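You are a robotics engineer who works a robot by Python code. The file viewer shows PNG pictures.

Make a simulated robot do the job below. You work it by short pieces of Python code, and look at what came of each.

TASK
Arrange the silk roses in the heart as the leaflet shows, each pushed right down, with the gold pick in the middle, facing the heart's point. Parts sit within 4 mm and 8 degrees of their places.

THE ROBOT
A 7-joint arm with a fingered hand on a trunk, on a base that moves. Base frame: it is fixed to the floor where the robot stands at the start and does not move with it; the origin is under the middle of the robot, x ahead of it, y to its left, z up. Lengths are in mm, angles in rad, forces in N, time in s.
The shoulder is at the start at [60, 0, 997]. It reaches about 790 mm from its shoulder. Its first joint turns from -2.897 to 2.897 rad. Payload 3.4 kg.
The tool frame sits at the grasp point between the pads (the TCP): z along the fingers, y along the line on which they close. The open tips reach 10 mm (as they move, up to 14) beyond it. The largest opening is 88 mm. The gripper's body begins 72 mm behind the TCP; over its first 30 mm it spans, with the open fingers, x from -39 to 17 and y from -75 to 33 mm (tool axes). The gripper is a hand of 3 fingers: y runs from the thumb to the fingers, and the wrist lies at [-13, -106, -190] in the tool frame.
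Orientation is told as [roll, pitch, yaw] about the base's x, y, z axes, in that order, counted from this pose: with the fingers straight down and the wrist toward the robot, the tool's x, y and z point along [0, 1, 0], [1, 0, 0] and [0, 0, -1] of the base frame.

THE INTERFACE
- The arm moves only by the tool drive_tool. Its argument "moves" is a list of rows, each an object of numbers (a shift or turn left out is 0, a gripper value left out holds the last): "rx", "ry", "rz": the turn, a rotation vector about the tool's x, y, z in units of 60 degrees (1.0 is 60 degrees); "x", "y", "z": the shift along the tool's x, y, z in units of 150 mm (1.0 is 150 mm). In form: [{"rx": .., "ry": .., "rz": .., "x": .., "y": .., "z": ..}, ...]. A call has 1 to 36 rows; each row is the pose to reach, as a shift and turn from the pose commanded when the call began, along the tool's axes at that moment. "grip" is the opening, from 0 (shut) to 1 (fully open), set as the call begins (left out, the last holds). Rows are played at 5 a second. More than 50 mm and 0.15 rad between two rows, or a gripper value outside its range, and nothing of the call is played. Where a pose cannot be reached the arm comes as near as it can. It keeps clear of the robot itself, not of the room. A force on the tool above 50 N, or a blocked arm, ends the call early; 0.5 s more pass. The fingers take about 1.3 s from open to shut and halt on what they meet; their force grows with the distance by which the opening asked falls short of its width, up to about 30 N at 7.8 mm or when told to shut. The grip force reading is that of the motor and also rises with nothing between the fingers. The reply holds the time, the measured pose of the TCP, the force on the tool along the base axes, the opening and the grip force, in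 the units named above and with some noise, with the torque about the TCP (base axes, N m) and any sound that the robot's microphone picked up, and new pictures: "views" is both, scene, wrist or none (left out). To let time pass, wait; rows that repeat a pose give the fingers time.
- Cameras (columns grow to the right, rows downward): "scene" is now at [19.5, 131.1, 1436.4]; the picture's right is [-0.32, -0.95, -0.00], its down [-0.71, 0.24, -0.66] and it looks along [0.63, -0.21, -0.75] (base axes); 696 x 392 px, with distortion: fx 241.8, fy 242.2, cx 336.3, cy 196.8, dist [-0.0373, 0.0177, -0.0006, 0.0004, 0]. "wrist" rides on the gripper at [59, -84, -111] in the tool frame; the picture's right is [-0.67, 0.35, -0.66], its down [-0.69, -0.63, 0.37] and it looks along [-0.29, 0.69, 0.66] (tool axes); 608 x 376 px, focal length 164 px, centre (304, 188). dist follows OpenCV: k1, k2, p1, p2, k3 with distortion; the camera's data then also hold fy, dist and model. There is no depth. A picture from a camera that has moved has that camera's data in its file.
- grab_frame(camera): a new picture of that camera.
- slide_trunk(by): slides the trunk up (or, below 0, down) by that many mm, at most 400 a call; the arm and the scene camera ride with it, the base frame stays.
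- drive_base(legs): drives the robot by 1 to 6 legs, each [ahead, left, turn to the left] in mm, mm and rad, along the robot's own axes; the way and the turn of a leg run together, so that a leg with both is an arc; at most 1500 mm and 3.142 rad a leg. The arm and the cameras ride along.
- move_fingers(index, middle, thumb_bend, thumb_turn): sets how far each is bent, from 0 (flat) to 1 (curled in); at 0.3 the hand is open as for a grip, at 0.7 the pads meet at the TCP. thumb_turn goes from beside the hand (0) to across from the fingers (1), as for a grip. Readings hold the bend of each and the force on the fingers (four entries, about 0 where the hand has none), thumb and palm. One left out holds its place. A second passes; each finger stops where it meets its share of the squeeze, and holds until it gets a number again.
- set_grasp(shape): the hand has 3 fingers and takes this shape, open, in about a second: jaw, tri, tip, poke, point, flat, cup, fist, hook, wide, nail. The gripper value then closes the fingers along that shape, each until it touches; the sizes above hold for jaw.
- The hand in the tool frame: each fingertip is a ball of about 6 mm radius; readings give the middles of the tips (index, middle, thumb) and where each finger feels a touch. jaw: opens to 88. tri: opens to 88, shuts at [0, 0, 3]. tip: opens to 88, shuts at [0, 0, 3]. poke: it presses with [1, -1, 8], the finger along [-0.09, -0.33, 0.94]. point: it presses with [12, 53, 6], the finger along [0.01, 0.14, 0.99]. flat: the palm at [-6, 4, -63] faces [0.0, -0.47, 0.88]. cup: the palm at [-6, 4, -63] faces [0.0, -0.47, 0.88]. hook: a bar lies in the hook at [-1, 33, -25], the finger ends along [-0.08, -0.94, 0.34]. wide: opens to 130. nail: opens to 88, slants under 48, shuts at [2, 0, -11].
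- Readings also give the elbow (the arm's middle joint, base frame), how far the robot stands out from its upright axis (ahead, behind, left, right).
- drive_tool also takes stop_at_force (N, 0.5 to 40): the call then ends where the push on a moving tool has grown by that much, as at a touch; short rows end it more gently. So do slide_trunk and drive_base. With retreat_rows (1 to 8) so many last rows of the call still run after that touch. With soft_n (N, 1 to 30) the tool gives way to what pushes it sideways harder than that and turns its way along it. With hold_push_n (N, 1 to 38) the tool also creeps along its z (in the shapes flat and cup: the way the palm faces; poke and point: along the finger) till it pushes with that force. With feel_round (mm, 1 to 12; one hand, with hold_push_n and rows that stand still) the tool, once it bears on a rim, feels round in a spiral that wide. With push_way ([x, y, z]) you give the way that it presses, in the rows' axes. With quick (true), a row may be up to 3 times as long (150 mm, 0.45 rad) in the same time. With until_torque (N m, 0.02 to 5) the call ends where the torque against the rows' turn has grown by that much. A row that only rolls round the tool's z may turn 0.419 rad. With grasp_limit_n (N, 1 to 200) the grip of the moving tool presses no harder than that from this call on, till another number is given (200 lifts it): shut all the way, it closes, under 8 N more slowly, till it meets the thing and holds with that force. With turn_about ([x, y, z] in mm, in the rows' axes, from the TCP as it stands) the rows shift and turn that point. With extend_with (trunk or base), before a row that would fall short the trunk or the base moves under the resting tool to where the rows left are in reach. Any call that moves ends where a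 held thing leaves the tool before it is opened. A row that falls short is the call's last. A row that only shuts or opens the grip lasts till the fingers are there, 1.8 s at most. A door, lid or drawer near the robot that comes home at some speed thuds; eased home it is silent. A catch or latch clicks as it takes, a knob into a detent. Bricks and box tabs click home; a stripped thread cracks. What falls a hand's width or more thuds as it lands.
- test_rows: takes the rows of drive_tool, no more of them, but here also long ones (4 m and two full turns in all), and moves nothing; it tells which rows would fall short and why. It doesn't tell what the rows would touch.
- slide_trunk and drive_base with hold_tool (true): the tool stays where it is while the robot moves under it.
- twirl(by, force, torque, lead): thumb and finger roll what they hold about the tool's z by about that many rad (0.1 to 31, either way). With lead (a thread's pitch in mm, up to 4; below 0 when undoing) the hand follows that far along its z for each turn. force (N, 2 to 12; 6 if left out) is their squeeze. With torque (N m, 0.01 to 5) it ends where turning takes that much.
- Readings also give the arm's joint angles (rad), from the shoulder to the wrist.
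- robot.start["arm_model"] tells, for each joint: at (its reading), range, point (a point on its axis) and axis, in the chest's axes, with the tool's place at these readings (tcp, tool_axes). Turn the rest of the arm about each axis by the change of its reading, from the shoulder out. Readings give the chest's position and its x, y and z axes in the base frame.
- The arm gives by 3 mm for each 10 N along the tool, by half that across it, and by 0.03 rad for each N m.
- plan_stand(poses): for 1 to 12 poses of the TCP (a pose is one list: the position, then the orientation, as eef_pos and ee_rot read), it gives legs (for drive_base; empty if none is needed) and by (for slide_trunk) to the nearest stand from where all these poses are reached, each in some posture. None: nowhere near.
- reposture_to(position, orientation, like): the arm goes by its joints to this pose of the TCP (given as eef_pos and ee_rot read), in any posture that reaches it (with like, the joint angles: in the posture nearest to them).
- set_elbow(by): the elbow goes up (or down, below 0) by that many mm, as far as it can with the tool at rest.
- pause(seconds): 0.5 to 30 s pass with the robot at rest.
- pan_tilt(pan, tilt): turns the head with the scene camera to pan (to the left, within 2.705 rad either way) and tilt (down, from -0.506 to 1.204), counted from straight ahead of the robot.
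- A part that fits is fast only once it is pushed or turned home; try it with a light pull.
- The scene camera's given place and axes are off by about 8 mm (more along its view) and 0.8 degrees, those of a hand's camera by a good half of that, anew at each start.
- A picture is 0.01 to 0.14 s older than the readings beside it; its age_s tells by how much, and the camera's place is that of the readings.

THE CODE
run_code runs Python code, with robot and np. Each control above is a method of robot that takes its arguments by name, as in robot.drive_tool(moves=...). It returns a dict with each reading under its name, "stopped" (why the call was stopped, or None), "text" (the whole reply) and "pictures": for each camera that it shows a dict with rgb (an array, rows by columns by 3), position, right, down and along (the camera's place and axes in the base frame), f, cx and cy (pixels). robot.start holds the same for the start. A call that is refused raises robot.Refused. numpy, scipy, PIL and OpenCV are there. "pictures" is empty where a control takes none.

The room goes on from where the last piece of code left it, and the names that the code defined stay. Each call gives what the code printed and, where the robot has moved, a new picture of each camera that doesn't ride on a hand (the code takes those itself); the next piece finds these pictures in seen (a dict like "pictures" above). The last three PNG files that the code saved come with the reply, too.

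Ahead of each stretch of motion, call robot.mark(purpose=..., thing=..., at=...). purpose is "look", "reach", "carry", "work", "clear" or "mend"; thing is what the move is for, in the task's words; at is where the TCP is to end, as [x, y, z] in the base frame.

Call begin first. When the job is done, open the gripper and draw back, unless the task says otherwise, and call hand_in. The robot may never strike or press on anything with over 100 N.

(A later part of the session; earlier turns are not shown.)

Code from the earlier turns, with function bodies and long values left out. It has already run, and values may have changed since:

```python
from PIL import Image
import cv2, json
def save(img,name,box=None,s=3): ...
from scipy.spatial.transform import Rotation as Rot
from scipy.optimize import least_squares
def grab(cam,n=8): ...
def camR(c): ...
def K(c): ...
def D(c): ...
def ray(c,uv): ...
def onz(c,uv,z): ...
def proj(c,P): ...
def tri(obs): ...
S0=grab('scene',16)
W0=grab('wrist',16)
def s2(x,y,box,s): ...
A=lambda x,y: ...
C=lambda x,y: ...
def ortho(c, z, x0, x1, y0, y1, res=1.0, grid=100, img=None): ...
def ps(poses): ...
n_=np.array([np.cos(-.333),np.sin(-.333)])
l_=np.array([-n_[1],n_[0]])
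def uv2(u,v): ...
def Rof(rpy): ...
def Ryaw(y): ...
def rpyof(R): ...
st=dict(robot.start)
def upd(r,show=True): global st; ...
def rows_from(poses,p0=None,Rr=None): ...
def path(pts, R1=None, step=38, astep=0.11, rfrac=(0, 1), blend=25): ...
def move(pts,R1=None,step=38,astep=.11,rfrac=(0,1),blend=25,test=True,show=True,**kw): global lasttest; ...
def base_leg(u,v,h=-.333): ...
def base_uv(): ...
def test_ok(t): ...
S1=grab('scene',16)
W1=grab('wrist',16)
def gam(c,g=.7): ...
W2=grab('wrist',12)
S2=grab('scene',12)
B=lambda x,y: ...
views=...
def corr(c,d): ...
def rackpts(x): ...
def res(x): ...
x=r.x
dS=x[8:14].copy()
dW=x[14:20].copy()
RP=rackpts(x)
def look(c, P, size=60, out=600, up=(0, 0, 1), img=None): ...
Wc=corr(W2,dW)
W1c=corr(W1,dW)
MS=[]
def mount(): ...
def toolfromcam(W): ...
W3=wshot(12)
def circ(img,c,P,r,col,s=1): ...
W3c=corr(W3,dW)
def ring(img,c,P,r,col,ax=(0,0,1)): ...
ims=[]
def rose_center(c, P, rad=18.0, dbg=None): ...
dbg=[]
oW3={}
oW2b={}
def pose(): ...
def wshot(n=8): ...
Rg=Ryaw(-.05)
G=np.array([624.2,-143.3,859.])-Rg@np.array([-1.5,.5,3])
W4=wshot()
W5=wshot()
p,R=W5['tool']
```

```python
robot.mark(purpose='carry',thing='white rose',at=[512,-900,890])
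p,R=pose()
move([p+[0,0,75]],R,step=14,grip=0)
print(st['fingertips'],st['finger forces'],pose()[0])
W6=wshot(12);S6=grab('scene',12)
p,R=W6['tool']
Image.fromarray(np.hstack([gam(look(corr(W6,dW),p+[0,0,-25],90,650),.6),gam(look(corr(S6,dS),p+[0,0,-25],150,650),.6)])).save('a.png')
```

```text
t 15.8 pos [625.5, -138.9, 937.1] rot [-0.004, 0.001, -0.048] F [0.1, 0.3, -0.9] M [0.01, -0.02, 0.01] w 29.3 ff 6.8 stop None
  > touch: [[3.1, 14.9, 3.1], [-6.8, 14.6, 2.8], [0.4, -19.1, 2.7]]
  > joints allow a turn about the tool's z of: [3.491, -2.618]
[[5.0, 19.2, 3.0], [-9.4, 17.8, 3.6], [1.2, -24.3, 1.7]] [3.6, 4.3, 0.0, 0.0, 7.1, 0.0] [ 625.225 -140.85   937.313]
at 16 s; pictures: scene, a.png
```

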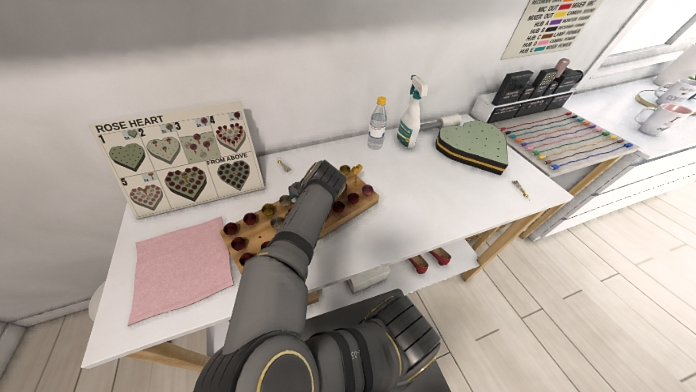

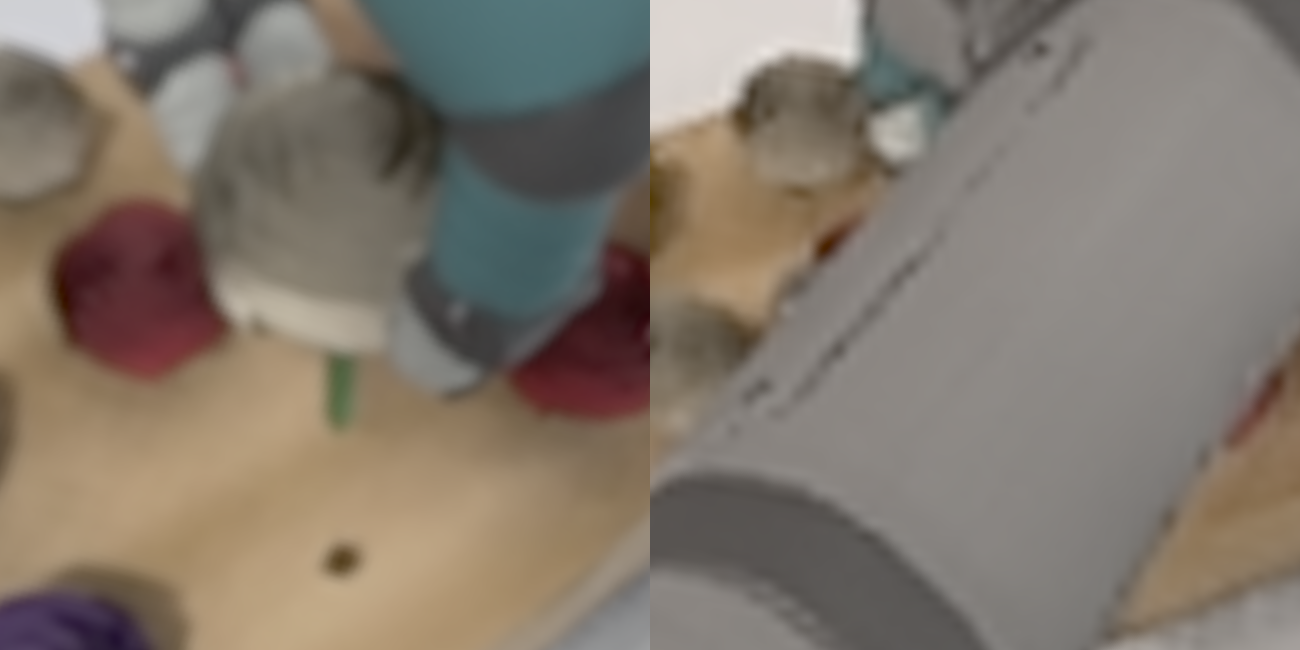

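```python
def toolcam(W):
    # calibrated wrist camera expressed in the tool frame
    t,Rm=mount();q=dict(W);q['position']=t;q['right'],q['down'],q['along']=Rm.T;return corr(q,dW)
q=look(corr(W6,dW),W6['tool'][0]+[0,0,-25],90,650)
p,R=W6['tool']
d=R.T@ray(q,(339,428))[0];o=R.T@(q['position']-p)
for z in (45,50,55,60): print(o+d*(z-o[2])/d[2])
print('hole',onz(q,(341,559),839))
for zt in (865,875):
  Image.fromarray(np.hstack([ortho(corr(c,dS),zt,370,720,-1080,-730,.5,50,gam(c)) for c in (S0,S2)])).save('a%d.png'%zt)
save(gam(S2),'c.png',(425,110,525,185),12)
```

```text
[ 0.977 -4.714 45.   ]
[-0.88  -2.219 50.   ]
[-2.737  0.276 55.   ]
[-4.594  2.771 60.   ]
hole [[ 623.371 -143.226  839.   ]]
at 16 s; pictures: a865.png, a875.png, c.png
```

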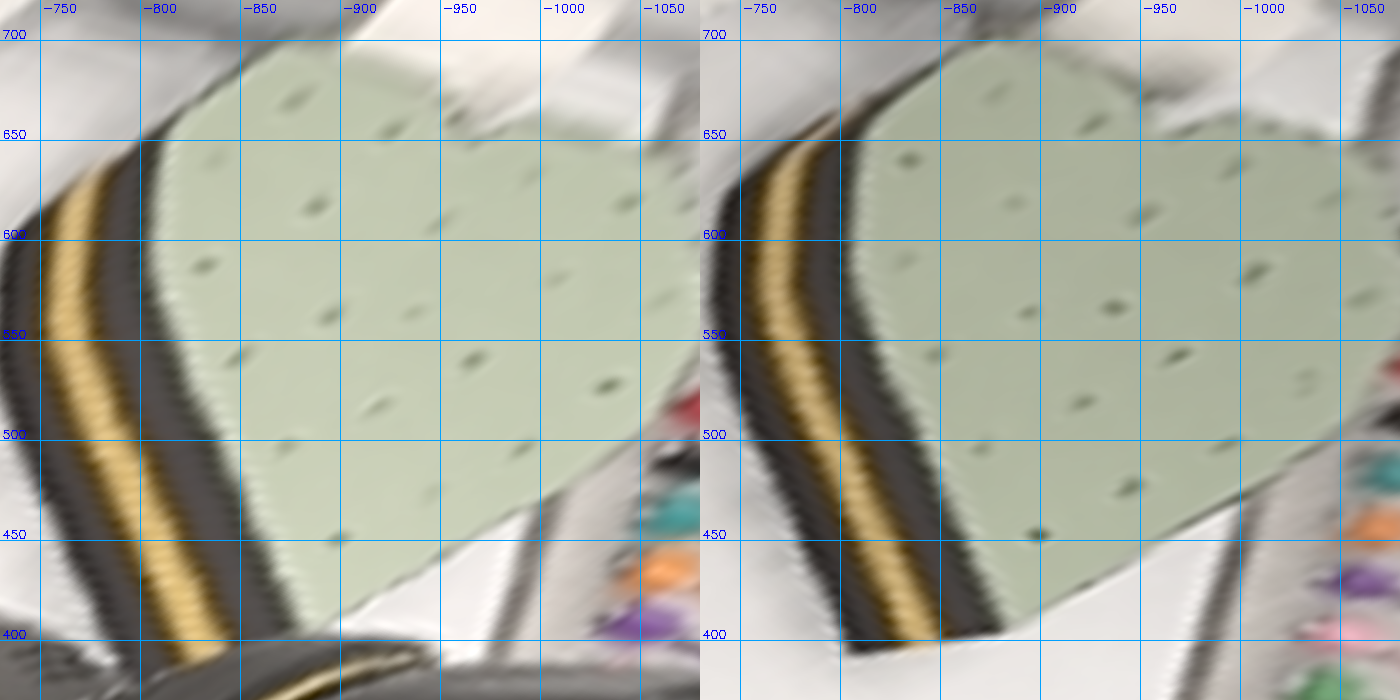

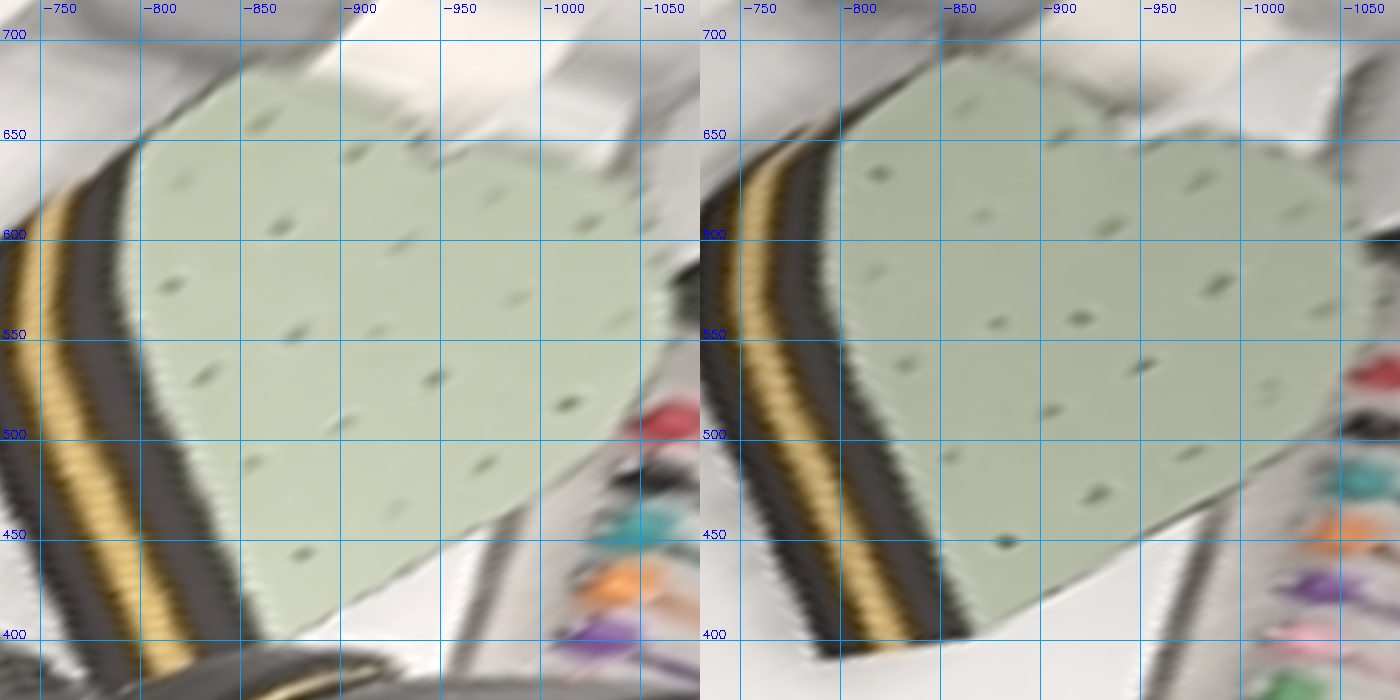

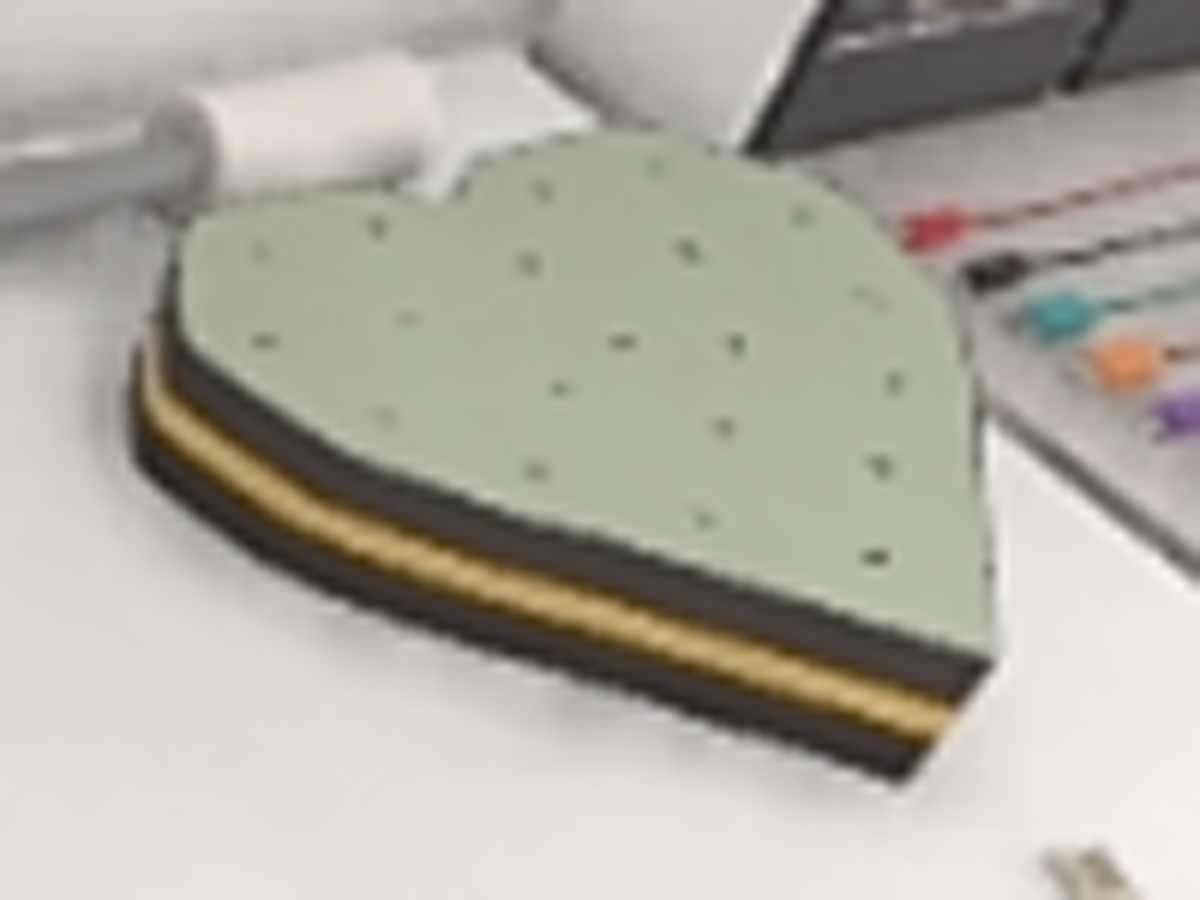

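```python
ims=[]
for W in (W3,W6):
    q=look(toolcam(W),[0,0,-12],130,700,up=(0,0,-1));im=gam(q,.6)
    for xx,ys,col in ((5,range(10,70,10),(255,255,0)),(0.5,range(-60,-10,10),(255,0,255))):
        for yy in ys:
            uv=proj(q,[[xx,yy,10],[xx,yy,-40]]).astype(int);cv2.line(im,tuple(uv[0]),tuple(uv[1]),col,1);cv2.putText(im,str(yy),tuple(uv[0]),0,.4,col,1)
        for zz in range(-40,11,10):
            uv=proj(q,[[xx,ys[0],zz],[xx,ys[-1],zz]]).astype(int);cv2.line(im,tuple(uv[0]),tuple(uv[1]),col,1);cv2.putText(im,str(zz),tuple(uv[1 if xx==5 else 0]),0,.4,col,1)
    ims.append(im)
Image.fromarray(np.hstack(ims)).save('a.png')
names=['T2L','T1L','T1R','T2R','S1L','WL','PT','WR','S1R','S2L','PL','PICK','PR','S2R','S3L','WB','S3R','S4L','S4R','B']
px=[(296,94),(393,124),(535,168),(632,197),(209,160),(315,203),(445,214),(555,272),(660,298),(205,261),(329,313),(415,307),(478,356),(605,383),(236,355),(383,402),(526,444),(281,449),(431,487),(339,535)]
H={n:np.array([720-.5*r_,-730-.5*c_,865.]) for n,(c_,r_) in zip(names,px)}
for n in names: print(n,np.round([H[n][:2]@n_,H[n][:2]@l_],1))
```

```text
T2L [ 923.  -609.8]
T1L [ 924.7 -660.5]
T1R [ 927.1 -734.8]
T2R [ 929.3 -785.4]
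S1L [ 877.6 -579.5]
WL [ 874.6 -636.6]
PT [ 890.7 -699.8]
WR [ 881.2 -761.3]
S1R [ 886.1 -815.1]
S2L [ 829.2 -594.1]
PL [ 824.9 -661.2]
PICK [ 841.8 -700.8]
PR [ 829.  -738.6]
S2R [ 837. -803.]
S3L [ 789.9 -624.1]
WB [ 791.7 -701.2]
S3R [ 795.2 -775.7]
S4L [ 752.8 -660.7]
S4R [ 759.4 -737.8]
B [ 721.7 -702.2]
at 16 s; pictures: a.png
```

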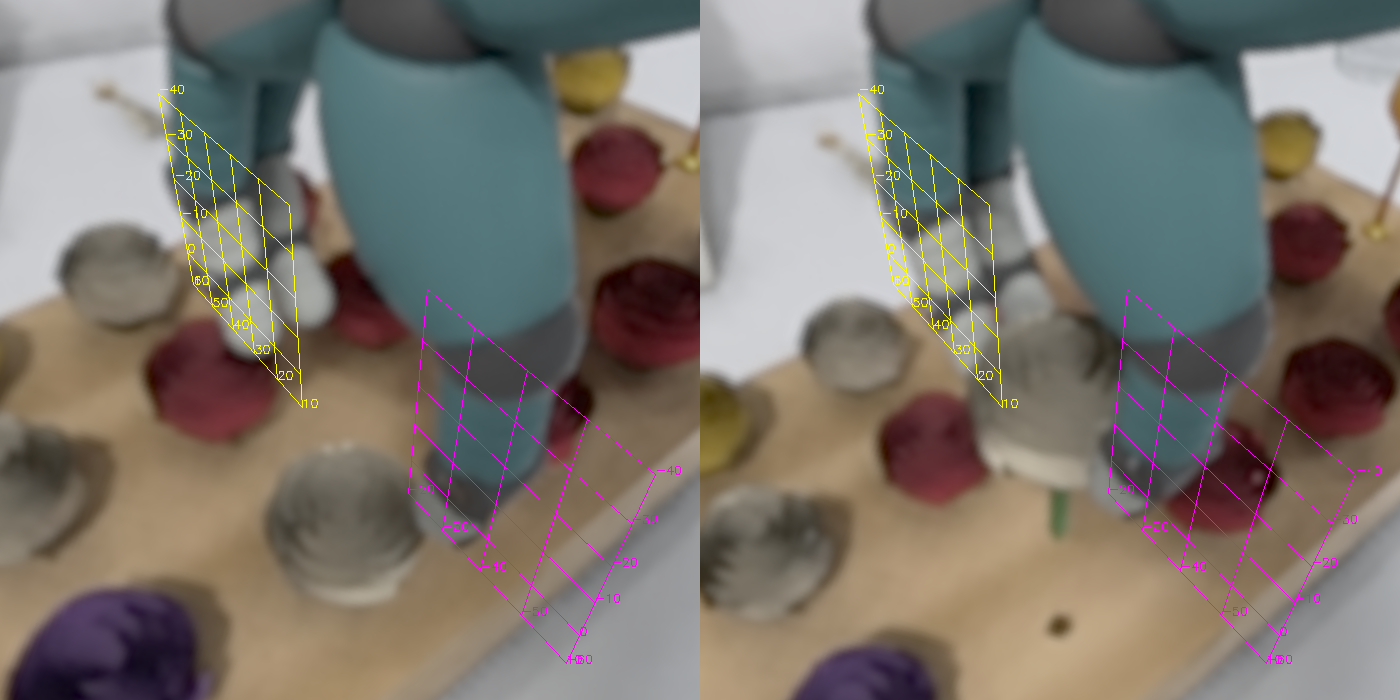

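```python
cs=[corr(S0,dS),corr(S1,dS),corr(W0,dW),corr(W1,dW),corr(W2,dW),corr(W6,dW)]
ims=[]
for c in cs:
    q=look(c,RP['col']+[0,0,45],120,440);im=gam(q,.8)
    for z in range(840,950,10):
        uv=proj(q,np.r_[RP['col'][:2],z])[0].astype(int);cv2.drawMarker(im,tuple(uv),(255,0,0),cv2.MARKER_CROSS,5);cv2.putText(im,str(z),(uv[0]+90,uv[1]),0,.35,(0,0,255),1)
    ims.append(im)
Image.fromarray(np.vstack([np.hstack(ims[:3]),np.hstack(ims[3:])])).save('a.png')
print(st['joint angles'],st['elbow'],RP['col'])
```

```text
[1.306, -0.871, 1.168, 2.328, 1.379, 0.962, -1.082] [305.9, 72.0, 1174.4] [ 683.69  -384.07   840.549]
at 16 s; pictures: a.png
```

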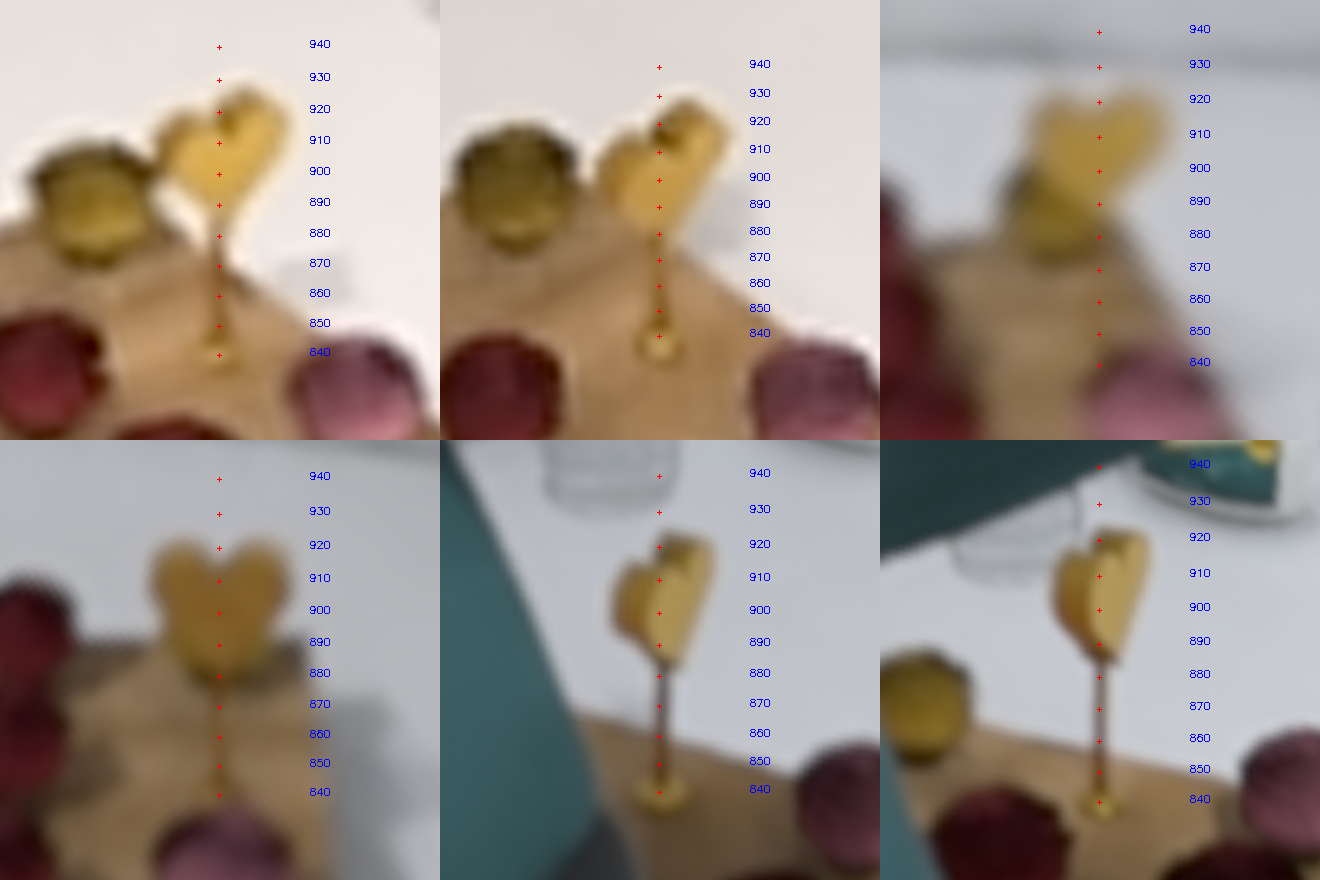

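```python
save(gam(S6),'a.png',(380,170,600,330),6)
save(gam(W0),'b.png',(230,230,420,376),6)
save(gam(W1),'c.png',(230,230,420,376),6)
```

```text
at 16 s; pictures: a.png, b.png, c.png
```

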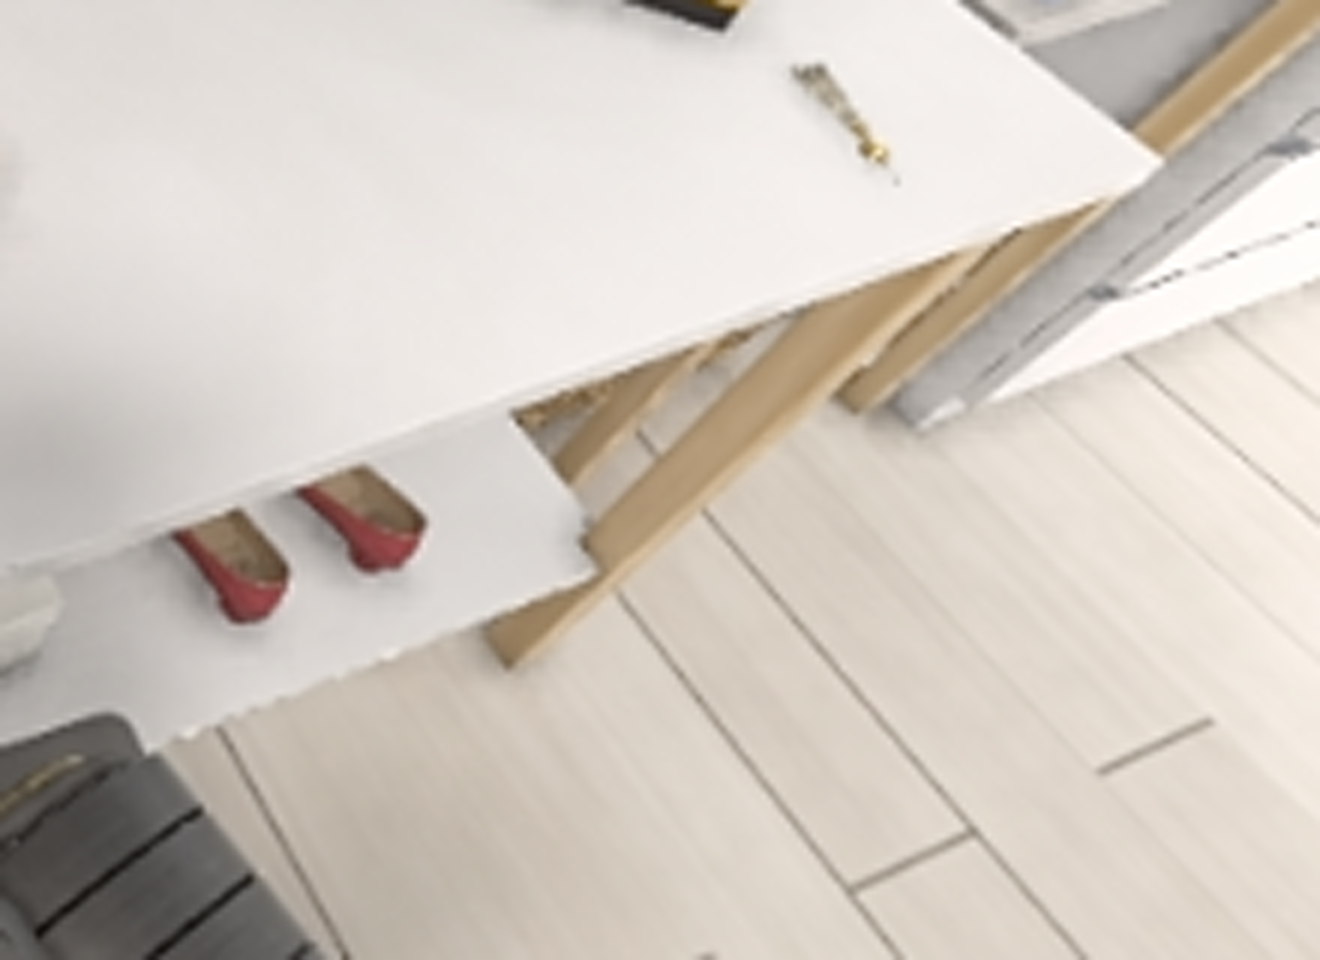

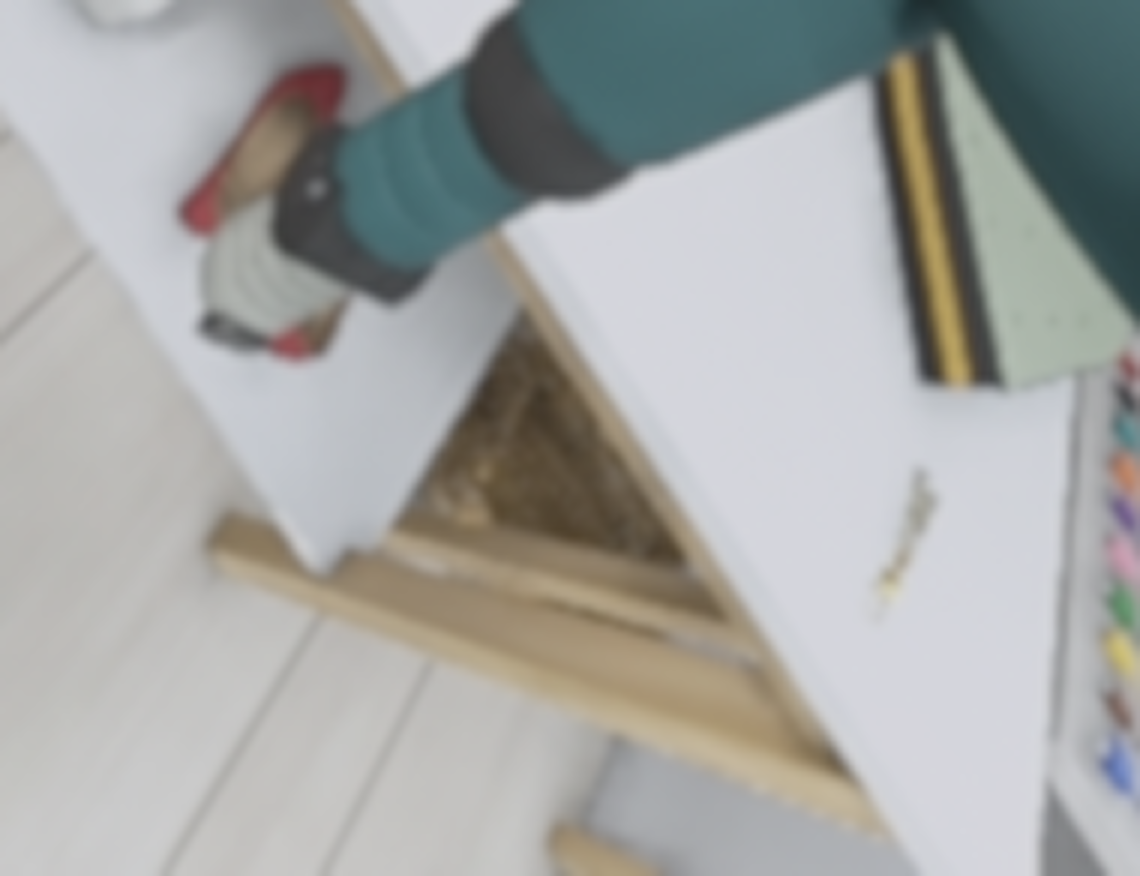

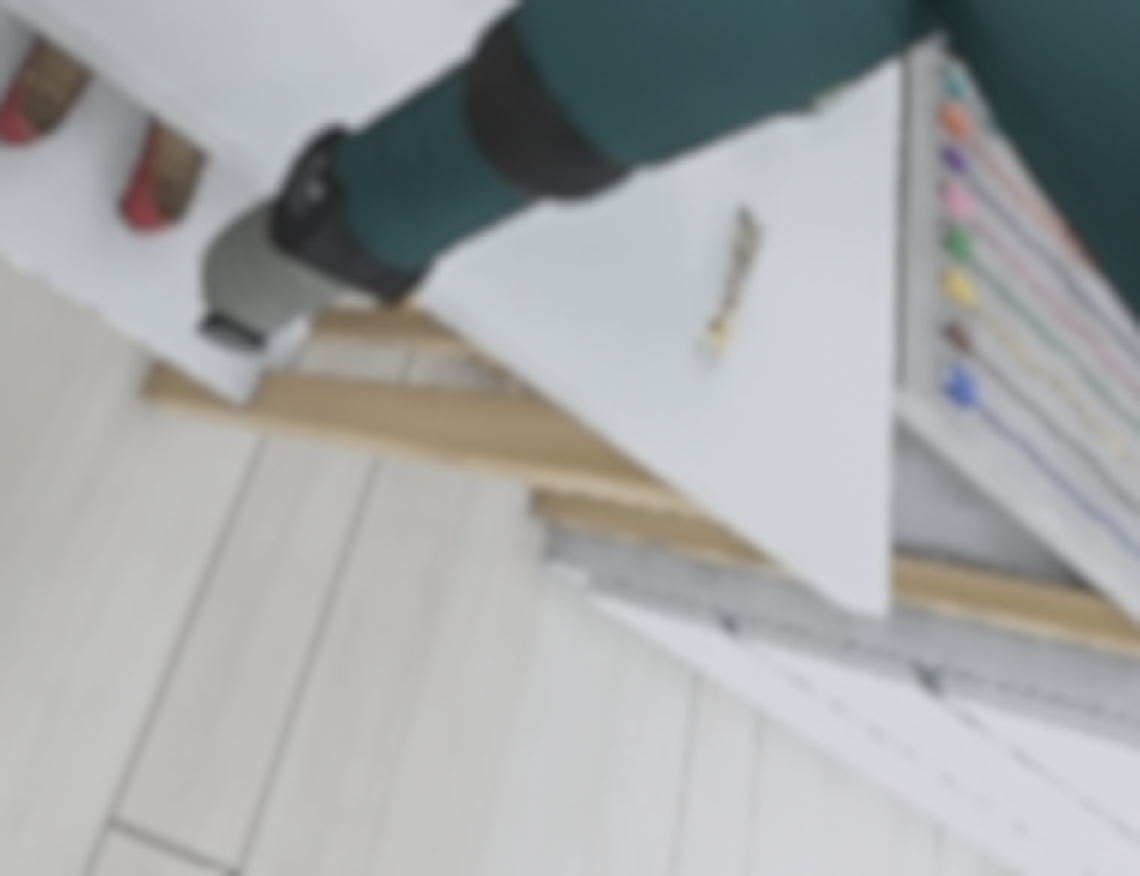

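```python
E=lambda x,y:s2(x,y,(380,170),6);F_=lambda x,y:s2(x,y,(230,230),6)
def show(n,obs):
    P,e=tri(obs);print(n,np.round([P[:2]@n_,P[:2]@l_,P[2]],1),np.round(e,1).tolist())
S6c=corr(S6,dS);W0c=corr(W0,dW)
show('leg foot',[(S6c,E(511,668)),(W0c,F_(207,552)),(W1c,F_(143,395))])
show('shelf corner',[(S6c,E(603,572)),(W0c,F_(318,575)),(W1c,F_(244,402))])
show('table corner',[(S6c,E(1164,160)),(W1c,F_(886,612))])
P=onz(S6c,E(511,668),0)[0];print(P[:2]@n_,P[:2]@l_)
```

```text
leg foot [ 534.1 -841.9   -8.3] [[-0.3, -0.4], [-0.2, -0.3], [-0.0, 0.6]]
shelf corner [ 532.8 -818.3  230. ] [[-0.9, -0.0], [0.8, 0.3], [-0.4, 0.7]]
table corner [ 509.4 -906.2  794.6] [[-0.2, -0.2], [-0.1, 0.3]]
529.7029299229476 -836.4661141958852
at 16 s; pictures: none, as the robot has not moved
```

```python
HS=(238,-680)
def base_disp(u,v):
    return np.r_[uv2(u,v)-np.array(st['robot x, y, heading'][:2]),0]
def drive(u,v,show=True):
    leg=base_leg(u,v)
    if abs(leg[2])<.012: # no needless turn
        leg=base_leg(u,v,st['robot x, y, heading'][2]);leg[2]=0.
    return upd(robot.drive_base(legs=[leg]),show)
Rp=Ryaw(-.333);tip=np.array([-1.1,-2,50.5])
tgt=np.r_[H['WB'][:2],935]-Rp@tip
robot.mark(purpose='carry',thing='white rose',at=(np.r_[H['WB'][:2],835]-Rp@tip).tolist())
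p,R=pose();t2=tgt-base_disp(*HS);print(t2)
move([p+[15,-15,45],t2],Rp,blend=40)
print(st['joint angles'],st['elbow'])
drive(*HS);print(base_uv(),st['stands out'])
W7=wshot(12);S7=grab('scene',12)
save(gam(W7),'a.png',None,2)
Image.fromarray(ortho(corr(W7,dW),862,370,720,-1080,-730,.35,50,gam(W7))).save('b.png')
```

```text
[ 719.502 -292.472  985.5  ]
t 18.3 pos [719.0, -293.7, 985.4] rot [0.0, -0.004, -0.335] F [-0.3, -0.8, -0.5] M [0.02, 0.02, 0.01] w 29.3 ff 6.8 stop None
  > touch: [[3.9, 15.2, 2.6], [-7.4, 15.3, 2.8], [0.5, -20.3, 1.5]]
  > joints allow a turn about the tool's z of: [1.92, -1.396]
[2.117, -0.801, 1.546, 1.721, 1.267, 0.998, -0.827] [425.7, -21.0, 1177.8]
t 22.1 pos [514.6, -922.8, 986.2] rot [-0.001, -0.005, -0.342] F [-0.2, 0.3, -0.3] M [-0.01, 0.0, -0.04] w 30.1 ff 7.4 stop None
  > touch: [[3.1, 15.5, 3.1], [-8.1, 14.7, 3.2], [-0.2, -20.6, 2.3]]
(np.float64(237.78497708992774), np.float64(-680.1355119903258), np.float64(-0.341)) [601.0, 262.0, 262.0, 261.0]
at 22 s; pictures: scene, a.png, b.png
```

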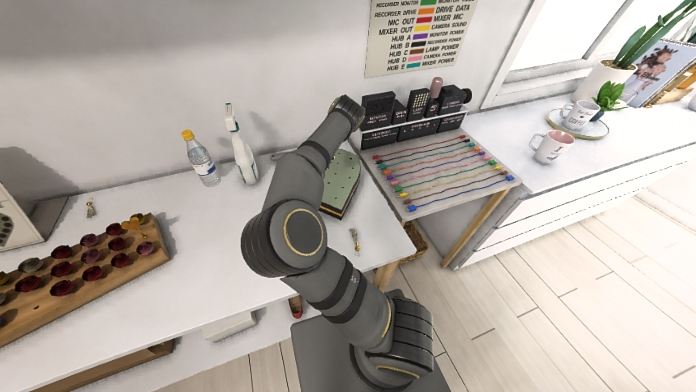

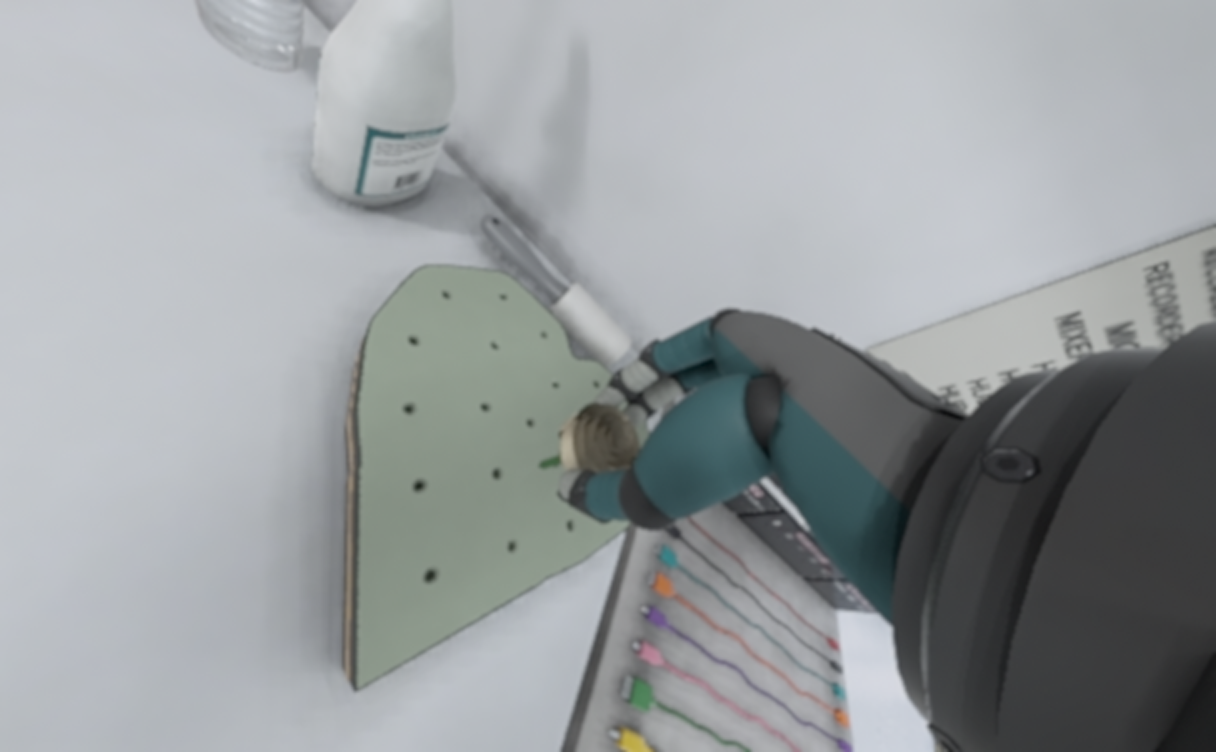

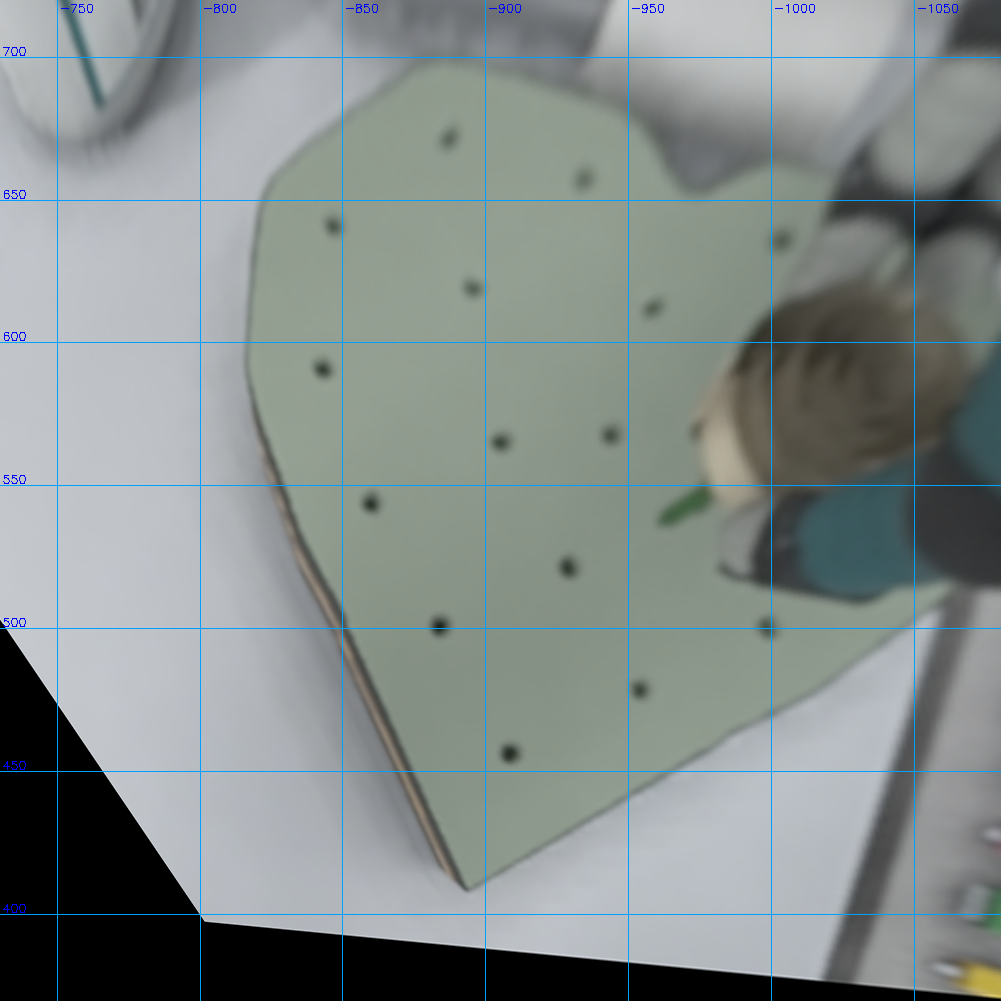

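```python
def find_hole(c,P,search=4.0,dbg=None):
    # returns pixel of the hole centre near P (3D) and contrast
    res_=.25;h=12
    o=ortho(c,P[2],P[0]-h,P[0]+h-1e-6,P[1]-h,P[1]+h-1e-6,res_,0,c['avg'].astype(np.float32))
    g=o.mean(2);n=g.shape[0];xs=P[0]+h-res_*np.arange(n);ys=P[1]+h-res_*np.arange(g.shape[1]);X,Y=np.meshgrid(xs,ys,indexing='ij')
    dog=cv2.GaussianBlur(g,(0,0),4/res_)-cv2.GaussianBlur(g,(0,0),1/res_)
    dog[np.hypot(X-P[0],Y-P[1])>search]=-99
    i=np.unravel_index(dog.argmax(),g.shape);cx,cy=X[i],Y[i]
    for it in range(3):
        r=np.hypot(X-cx,Y-cy);ringm=(r>5)&(r<7);bg=np.median(g[ringm])
        w=np.clip((bg-g)/bg,0,None)*(r<5);pk=w.max();w=np.clip(w-.3*pk,0,None)
        if w.sum()<=0: return None
        cx,cy=(w*X).sum()/w.sum(),(w*Y).sum()/w.sum()
    rm=np.median(o[ringm],axis=0);ok=pk>.15 and np.percentile(np.abs(g[ringm]-bg),92)<.10*bg and rm[1]>rm[0]+3 and rm[1]>rm[2]+5 and np.hypot(cx-P[0],cy-P[1])<search+.5
    return proj(c,[cx,cy,P[2]])[0],pk,ok
def stem(W,dbg=None,zmin=38):
    c=toolcam(W);q=look(c,[-1,-2,46],30,300,up=(0,0,-1));im=q['avg'];s=10.
    ch=im[...,1]-(im[...,0]+im[...,2])/2
    f=ch/(im[...,1]+15)
    top=int(proj(q,[-1,-2,zmin])[0][1])
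    bg=np.median(np.r_[f[150:,30:90].ravel(),f[150:,210:270].ravel()]);f=f-bg
    sm=cv2.GaussianBlur(f,(0,0),4)
    r0=top+25;x0=int(sm[r0-8:r0+8,70:230].mean(0).argmax())+70;pk=sm[r0-8:r0+8,x0].mean()
    pts=[];x=x0;prof=[]
    for r in range(r0-10,299):
        xi=int(round(x));seg=sm[r,xi-28:xi+29];m=seg[18:39].max();prof.append(m)
        if m<.5*pk and r>r0: break
        w=np.clip(seg-.45*m,0,None);x=xi-28+(w*np.arange(57)).sum()/w.sum();pts.append((x,r))
    pts=np.array(pts);rend=r-1+(prof[-2]-.5*pk)/(prof[-2]-prof[-1]+1e-9)
    xe=pts[-22:-4,0].mean() if len(pts)>8 else pts[:,0].mean()
    if dbg is not None:
        o=gam(q,.7);cv2.drawMarker(o,(int(xe),int(rend)),(255,0,0),cv2.MARKER_CROSS,12);dbg.append(o);dbg.append(np.dstack([np.clip(f*600+40,0,255).astype(np.uint8)]*3))
    d=ray(q,(xe,rend))[0];return np.array(c['position']),d,pk
def atz(o,d,z): return o+d*(z-o[2])/d[2]
dbg=[]
for W in (W6,W7):
    o,d,pk=stem(W,dbg);print(atz(o,d,50.5),pk)
Image.fromarray(np.hstack(dbg)).save('a.png')
W7c=corr(W7,dW);o7={}
for n in names:
    r=find_hole(W7c,np.r_[H[n][:2]+[1,-9],862],7)
    if r and r[2]: o7[n]=r[0];print(n,onz(W7c,r[0],862)[0]-H[n],r[1])
```

```text
[-1.403 -1.793 50.5  ] 0.273863
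[-1.723 -1.496 50.5  ] 0.22483803
T2L [-1.455 -9.172 -3.   ] 0.44176266
T1L [-0.693 -7.851 -3.   ] 0.37143624
T1R [-0.169 -5.917 -3.   ] 0.429662
S1L [  0.96  -12.115  -3.   ] 0.57275337
WL [ 0.614 -7.893 -3.   ] 0.50610584
PT [-0.869 -5.981 -3.   ] 0.46706054
S2L [  1.348 -10.385  -3.   ] 0.7481533
PL [  1.73  -10.661  -3.   ] 0.6804234
PICK [ 1.263 -6.194 -3.   ] 0.59519017
S3L [  1.326 -11.728  -3.   ] 0.8037798
WB [ 2.413 -7.237 -3.   ] 0.7410822
S3R [ 2.464 -5.406 -3.   ] 0.5863176
S4L [  5.382 -13.247  -3.   ] 0.8872503
S4R [ 2.127 -8.296 -3.   ] 0.6770286
B [ 3.848 -8.813 -3.   ] 0.8420364
at 22 s; pictures: a.png
```

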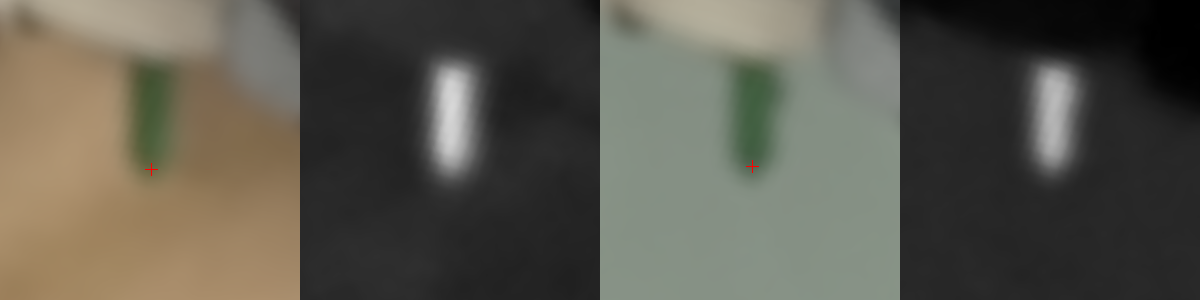

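```python
hp=onz(W7c,o7['WB'],859)[0];print(hp)
tipT=np.array([-1.5,-1.7,50.5])
move([np.r_[hp[:2],870]-Rp@tipT],Rp,step=22)
W8=wshot(12);W8c=corr(W8,dW);print(W8['tool'][0],rpyof(W8['tool'][1]))
o8={}
for n in o7:
    r=find_hole(W8c,onz(W7c,o7[n],859)[0],5)
    if r and r[2]: o8[n]=r[0];P,e=tri([(W7c,o7[n]),(W8c,o8[n])]);print(n,P,np.round(e,2).tolist())
dbg=[];o,d,pk=stem(W8,dbg);print(atz(o,d,50.5),pk)
Image.fromarray(np.hstack([gam(look(toolcam(W8),[-1,-2,46],70,600,up=(0,0,-1))),np.vstack(dbg)])).save('a.png')
```

```text
[ 522.258 -929.883  859.   ]
t 23.4 pos [524.4, -931.8, 919.8] rot [-0.001, 0.001, -0.333] F [-0.8, 0.8, 0.3] M [-0.03, 0.04, -0.01] w 30.1 ff 6.5 stop None
  > touch: [[3.0, 14.6, 3.5], [-8.7, 15.3, 2.7], [-0.1, -20.1, 1.6]]
  > joints allow a turn about the tool's z of: [2.094, -1.396]
[ 525.015 -932.051  919.43 ] [-0.    -0.004 -0.333]
T2L [ 680.305 -889.917  852.563] [[0.4, 0.24], [-0.47, -0.32]]
T1L [ 663.272 -938.384  854.683] [[0.41, 0.41], [-0.48, -0.51]]
S1L [ 649.683 -847.632  851.295] [[0.47, 0.15], [-0.57, -0.23]]
WL [ 622.542 -897.329  856.989] [[0.39, 0.25], [-0.46, -0.33]]
PT [ 613.971 -960.722  858.672] [[0.2, 0.3], [-0.24, -0.37]]
S2L [ 599.459 -844.041  847.766] [[0.78, 0.14], [-0.99, -0.25]]
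PL [ 566.786 -906.975  858.023] [[0.36, 0.36], [-0.45, -0.47]]
PICK [ 568.151 -944.861  860.321] [[0.16, 0.32], [-0.2, -0.41]]
S3L [ 549.915 -861.927  846.497] [[0.74, 0.1], [-0.96, -0.17]]
S3R [ 500.504 -998.529  861.82 ] [[0.0, -0.0], [-0.0, 0.0]]
S4L [ 490.652 -874.372  912.822] [[0.05, 0.47], [-0.08, -0.73]]
S4R [ 478.638 -952.488  864.815] [[0.1, -0.23], [-0.12, 0.31]]
B [ 456.818 -909.154  860.782] [[0.59, -0.42], [-0.82, 0.63]]
[-1.931 -1.077 50.5  ] 0.20822705
at 23 s; pictures: scene, a.png
```

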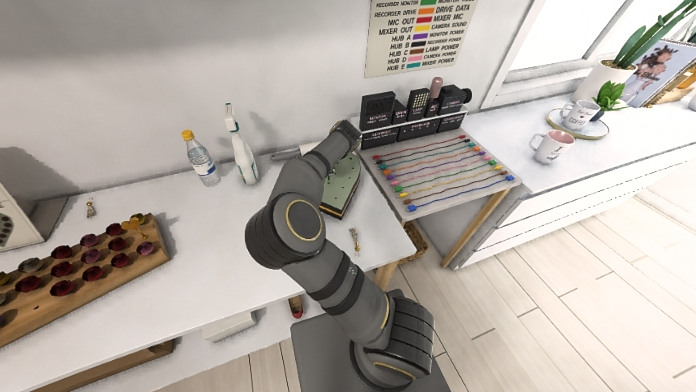

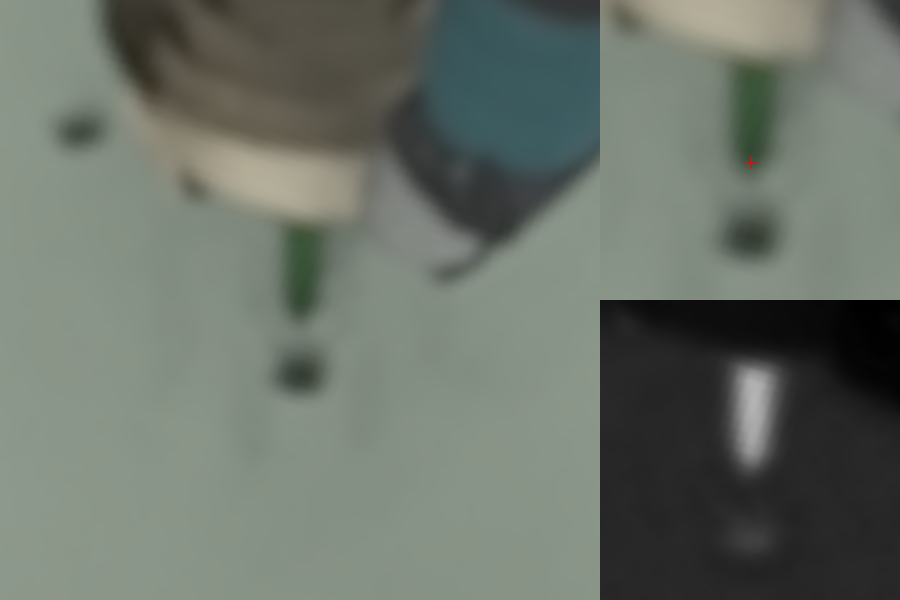

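```python
def blob_px(c,uv,rad=1.6):
    g=c['avg'].mean(2);u0,v0=int(round(uv[0])),int(round(uv[1]))
    sub=g[v0-2:v0+3,u0-2:u0+3];bg=np.percentile(sub,65)
    U,V=np.meshgrid(np.arange(u0-2,u0+3),np.arange(v0-2,v0+3));m=np.hypot(U-uv[0],V-uv[1])<=rad+.4
    w=np.clip(bg-sub-1.5,0,None)*m
    if w.max()<.06*bg or sub.max()-bg>.12*bg: return None
    return np.array([(w*U).sum(),(w*V).sum()])/w.sum()
H0={n:v.copy() for n,v in H.items()}
hv=[]
for c in (S0,S1,S2,S6):
    cc=corr(c,dS);o={}
    for n in names:
        b=blob_px(c,proj(cc,H0[n])[0])
        if b is not None:o[n]=b
    hv.append(o);print(len(o))
S7c=corr(S7,dS);o7s={}
dbg=[]
for k in RP:
    if isinstance(k,tuple) and k not in[(0,3),(1,1),(1,7)] and k[1]>=3:
        uv=proj(S7c,RP[k])[0]
        if uv[0]>10: o7s[k]=rose_center(S7c,RP[k],dbg=dbg)[0]
Image.fromarray(np.hstack(dbg[:6])).save('a.png')
o8['WB']=find_hole(W8c,hp,4)[0]
pairs={'T2':('T2L','T2R'),'T1':('T1L','T1R'),'S1':('S1L','S1R'),'W':('WL','WR'),'S2':('S2L','S2R'),'P':('PL','PR'),'S3':('S3L','S3R'),'S4':('S4L','S4R')}
def pattern(y):
    Pn={'PICK':(0,0),'PT':(0,y[0]),'WB':(0,y[1]),'B':(0,y[2])}
    for i,(k,(a,b)) in enumerate(pairs.items()): Pn[a]=(-y[3+2*i],y[4+2*i]);Pn[b]=(y[3+2*i],y[4+2*i])
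    return Pn
def heartpts(h,Pn):
    eb=np.array([np.cos(h[2]),np.sin(h[2])]);ea=np.array([eb[1],-eb[0]])
    return {n:np.r_[h[:2]+a*ea+b*eb,h[3]] for n,(a,b) in Pn.items()}
y0=[49,-50,-120, 88,85, 37,85, 118,40, 62,36, 104,-9, 39,-15, 76,-50, 39,-86]
vw=[('s',S0,{**views[0][2],**hv[0]}),('s',S1,{**views[1][2],**hv[1]}),('s',S2,hv[2]),('s',S6,hv[3]),('s',S7,o7s),views[2],views[3],('w',W2,{**views[4][2],**oW2b}),('w',W3,oW3),('w',W7,o7),('w',W8,o8)]
def res2(x):
    P=rackpts(x);P.update(heartpts(x[20:24],pattern(x[24:43])));out=[]
    for i,(t,c,o) in enumerate(vw):
        e=x[43+6*i:49+6*i];q=corr(corr(c,x[8:14] if t=='s' else x[14:20]),e)
        ks=list(o);sg=np.array([(.35 if t=='s' else .15) if k in names else (.4 if t=='s' else .7) for k in ks])
        out.append(((proj(q,[P[k] for k in ks])-np.array([o[k] for k in ks]))/sg[:,None]).ravel())
        out.append(e/np.array([.8,.8,.8,.002,.002,.002]))
    out.append(x[8:14]/np.array([5,5,8,.009,.009,.009]));out.append(x[14:20]/np.array([3,3,4,.005,.005,.005]))
    for W in (W3,):
        t,Rm=mount();q=dict(W);q['position']=t;q['right'],q['down'],q['along']=Rm.T;q=corr(q,x[14:20])
        out.append(((proj(q,W['tips'])-tipobs)/.6).ravel())
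    return np.concatenate(out)
W3['tool']=toolfromcam(W3)
# fingertip centres as seen in the earlier overlay
p_,R_=W3['tool'];qq=look(corr(W3,dW),p_+[0,0,-18],130,1000)
tipobs=proj(toolcam(W3),W3['tips'])+np.array([[-.3,.1],[-.3,.2],[0,0]])
x0=np.r_[x[:20],567,-945,-.3,859,y0,np.zeros(6*len(vw))]
r=least_squares(res2,x0,x_scale='jac',loss='soft_l1');x2=r.x;sd=np.sqrt(np.diag(np.linalg.inv(r.jac.T@r.jac)))
print('rack',x2[:8],sd[:8]);print('scene',x2[8:14],sd[8:14]);print('wrist',x2[14:20],sd[14:20]);print('heart',x2[20:24],sd[20:24]);print(x2[24:43]);print(x2[43:].reshape(-1,6));print(np.std(r.fun))
```

```text
20
19
20
20
rack [624.281  37.047  -0.004  59.558  59.936 858.934 838.427 838.223] [1.303 1.123 0.002 0.266 0.138 1.583 2.203 2.257]
scene [  4.227  -3.563 -12.151  -0.016  -0.     -0.015] [1.692 2.116 2.075 0.003 0.002 0.002]
wrist [ 1.283 -1.53   2.676 -0.006 -0.006 -0.004] [0.509 0.599 1.655 0.002 0.002 0.002]
heart [ 570.263 -946.787   -0.306  854.523] [1.143 1.407 0.002 1.661]
[  47.711  -49.999 -120.476   87.982   84.178   36.98    84.803  118.564   41.861   63.648   35.869  106.27    -8.242   37.133  -14.355   75.164
  -49.312   38.041  -84.342]
[[-0.094  0.113 -0.015 -0.     0.    -0.   ]
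 [ 0.175  0.017  0.021 -0.     0.    -0.   ]
 [ 0.049 -0.072  0.015 -0.     0.     0.   ]
 [ 0.03  -0.04  -0.029 -0.     0.     0.   ]
 [-0.073 -0.091 -0.06   0.001 -0.001 -0.   ]
 [-0.007 -0.164  0.178 -0.     0.    -0.   ]
 [-0.012 -0.069  0.03  -0.    -0.     0.   ]
 [ 0.127 -0.342 -0.012  0.001  0.     0.   ]
 [-0.275  0.286  0.076 -0.     0.001 -0.   ]
 [ 0.454  0.424  0.636 -0.    -0.    -0.001]
 [-0.309 -0.17  -1.015 -0.001 -0.003  0.   ]]
0.5304172001949713
at 23 s; pictures: a.png
```

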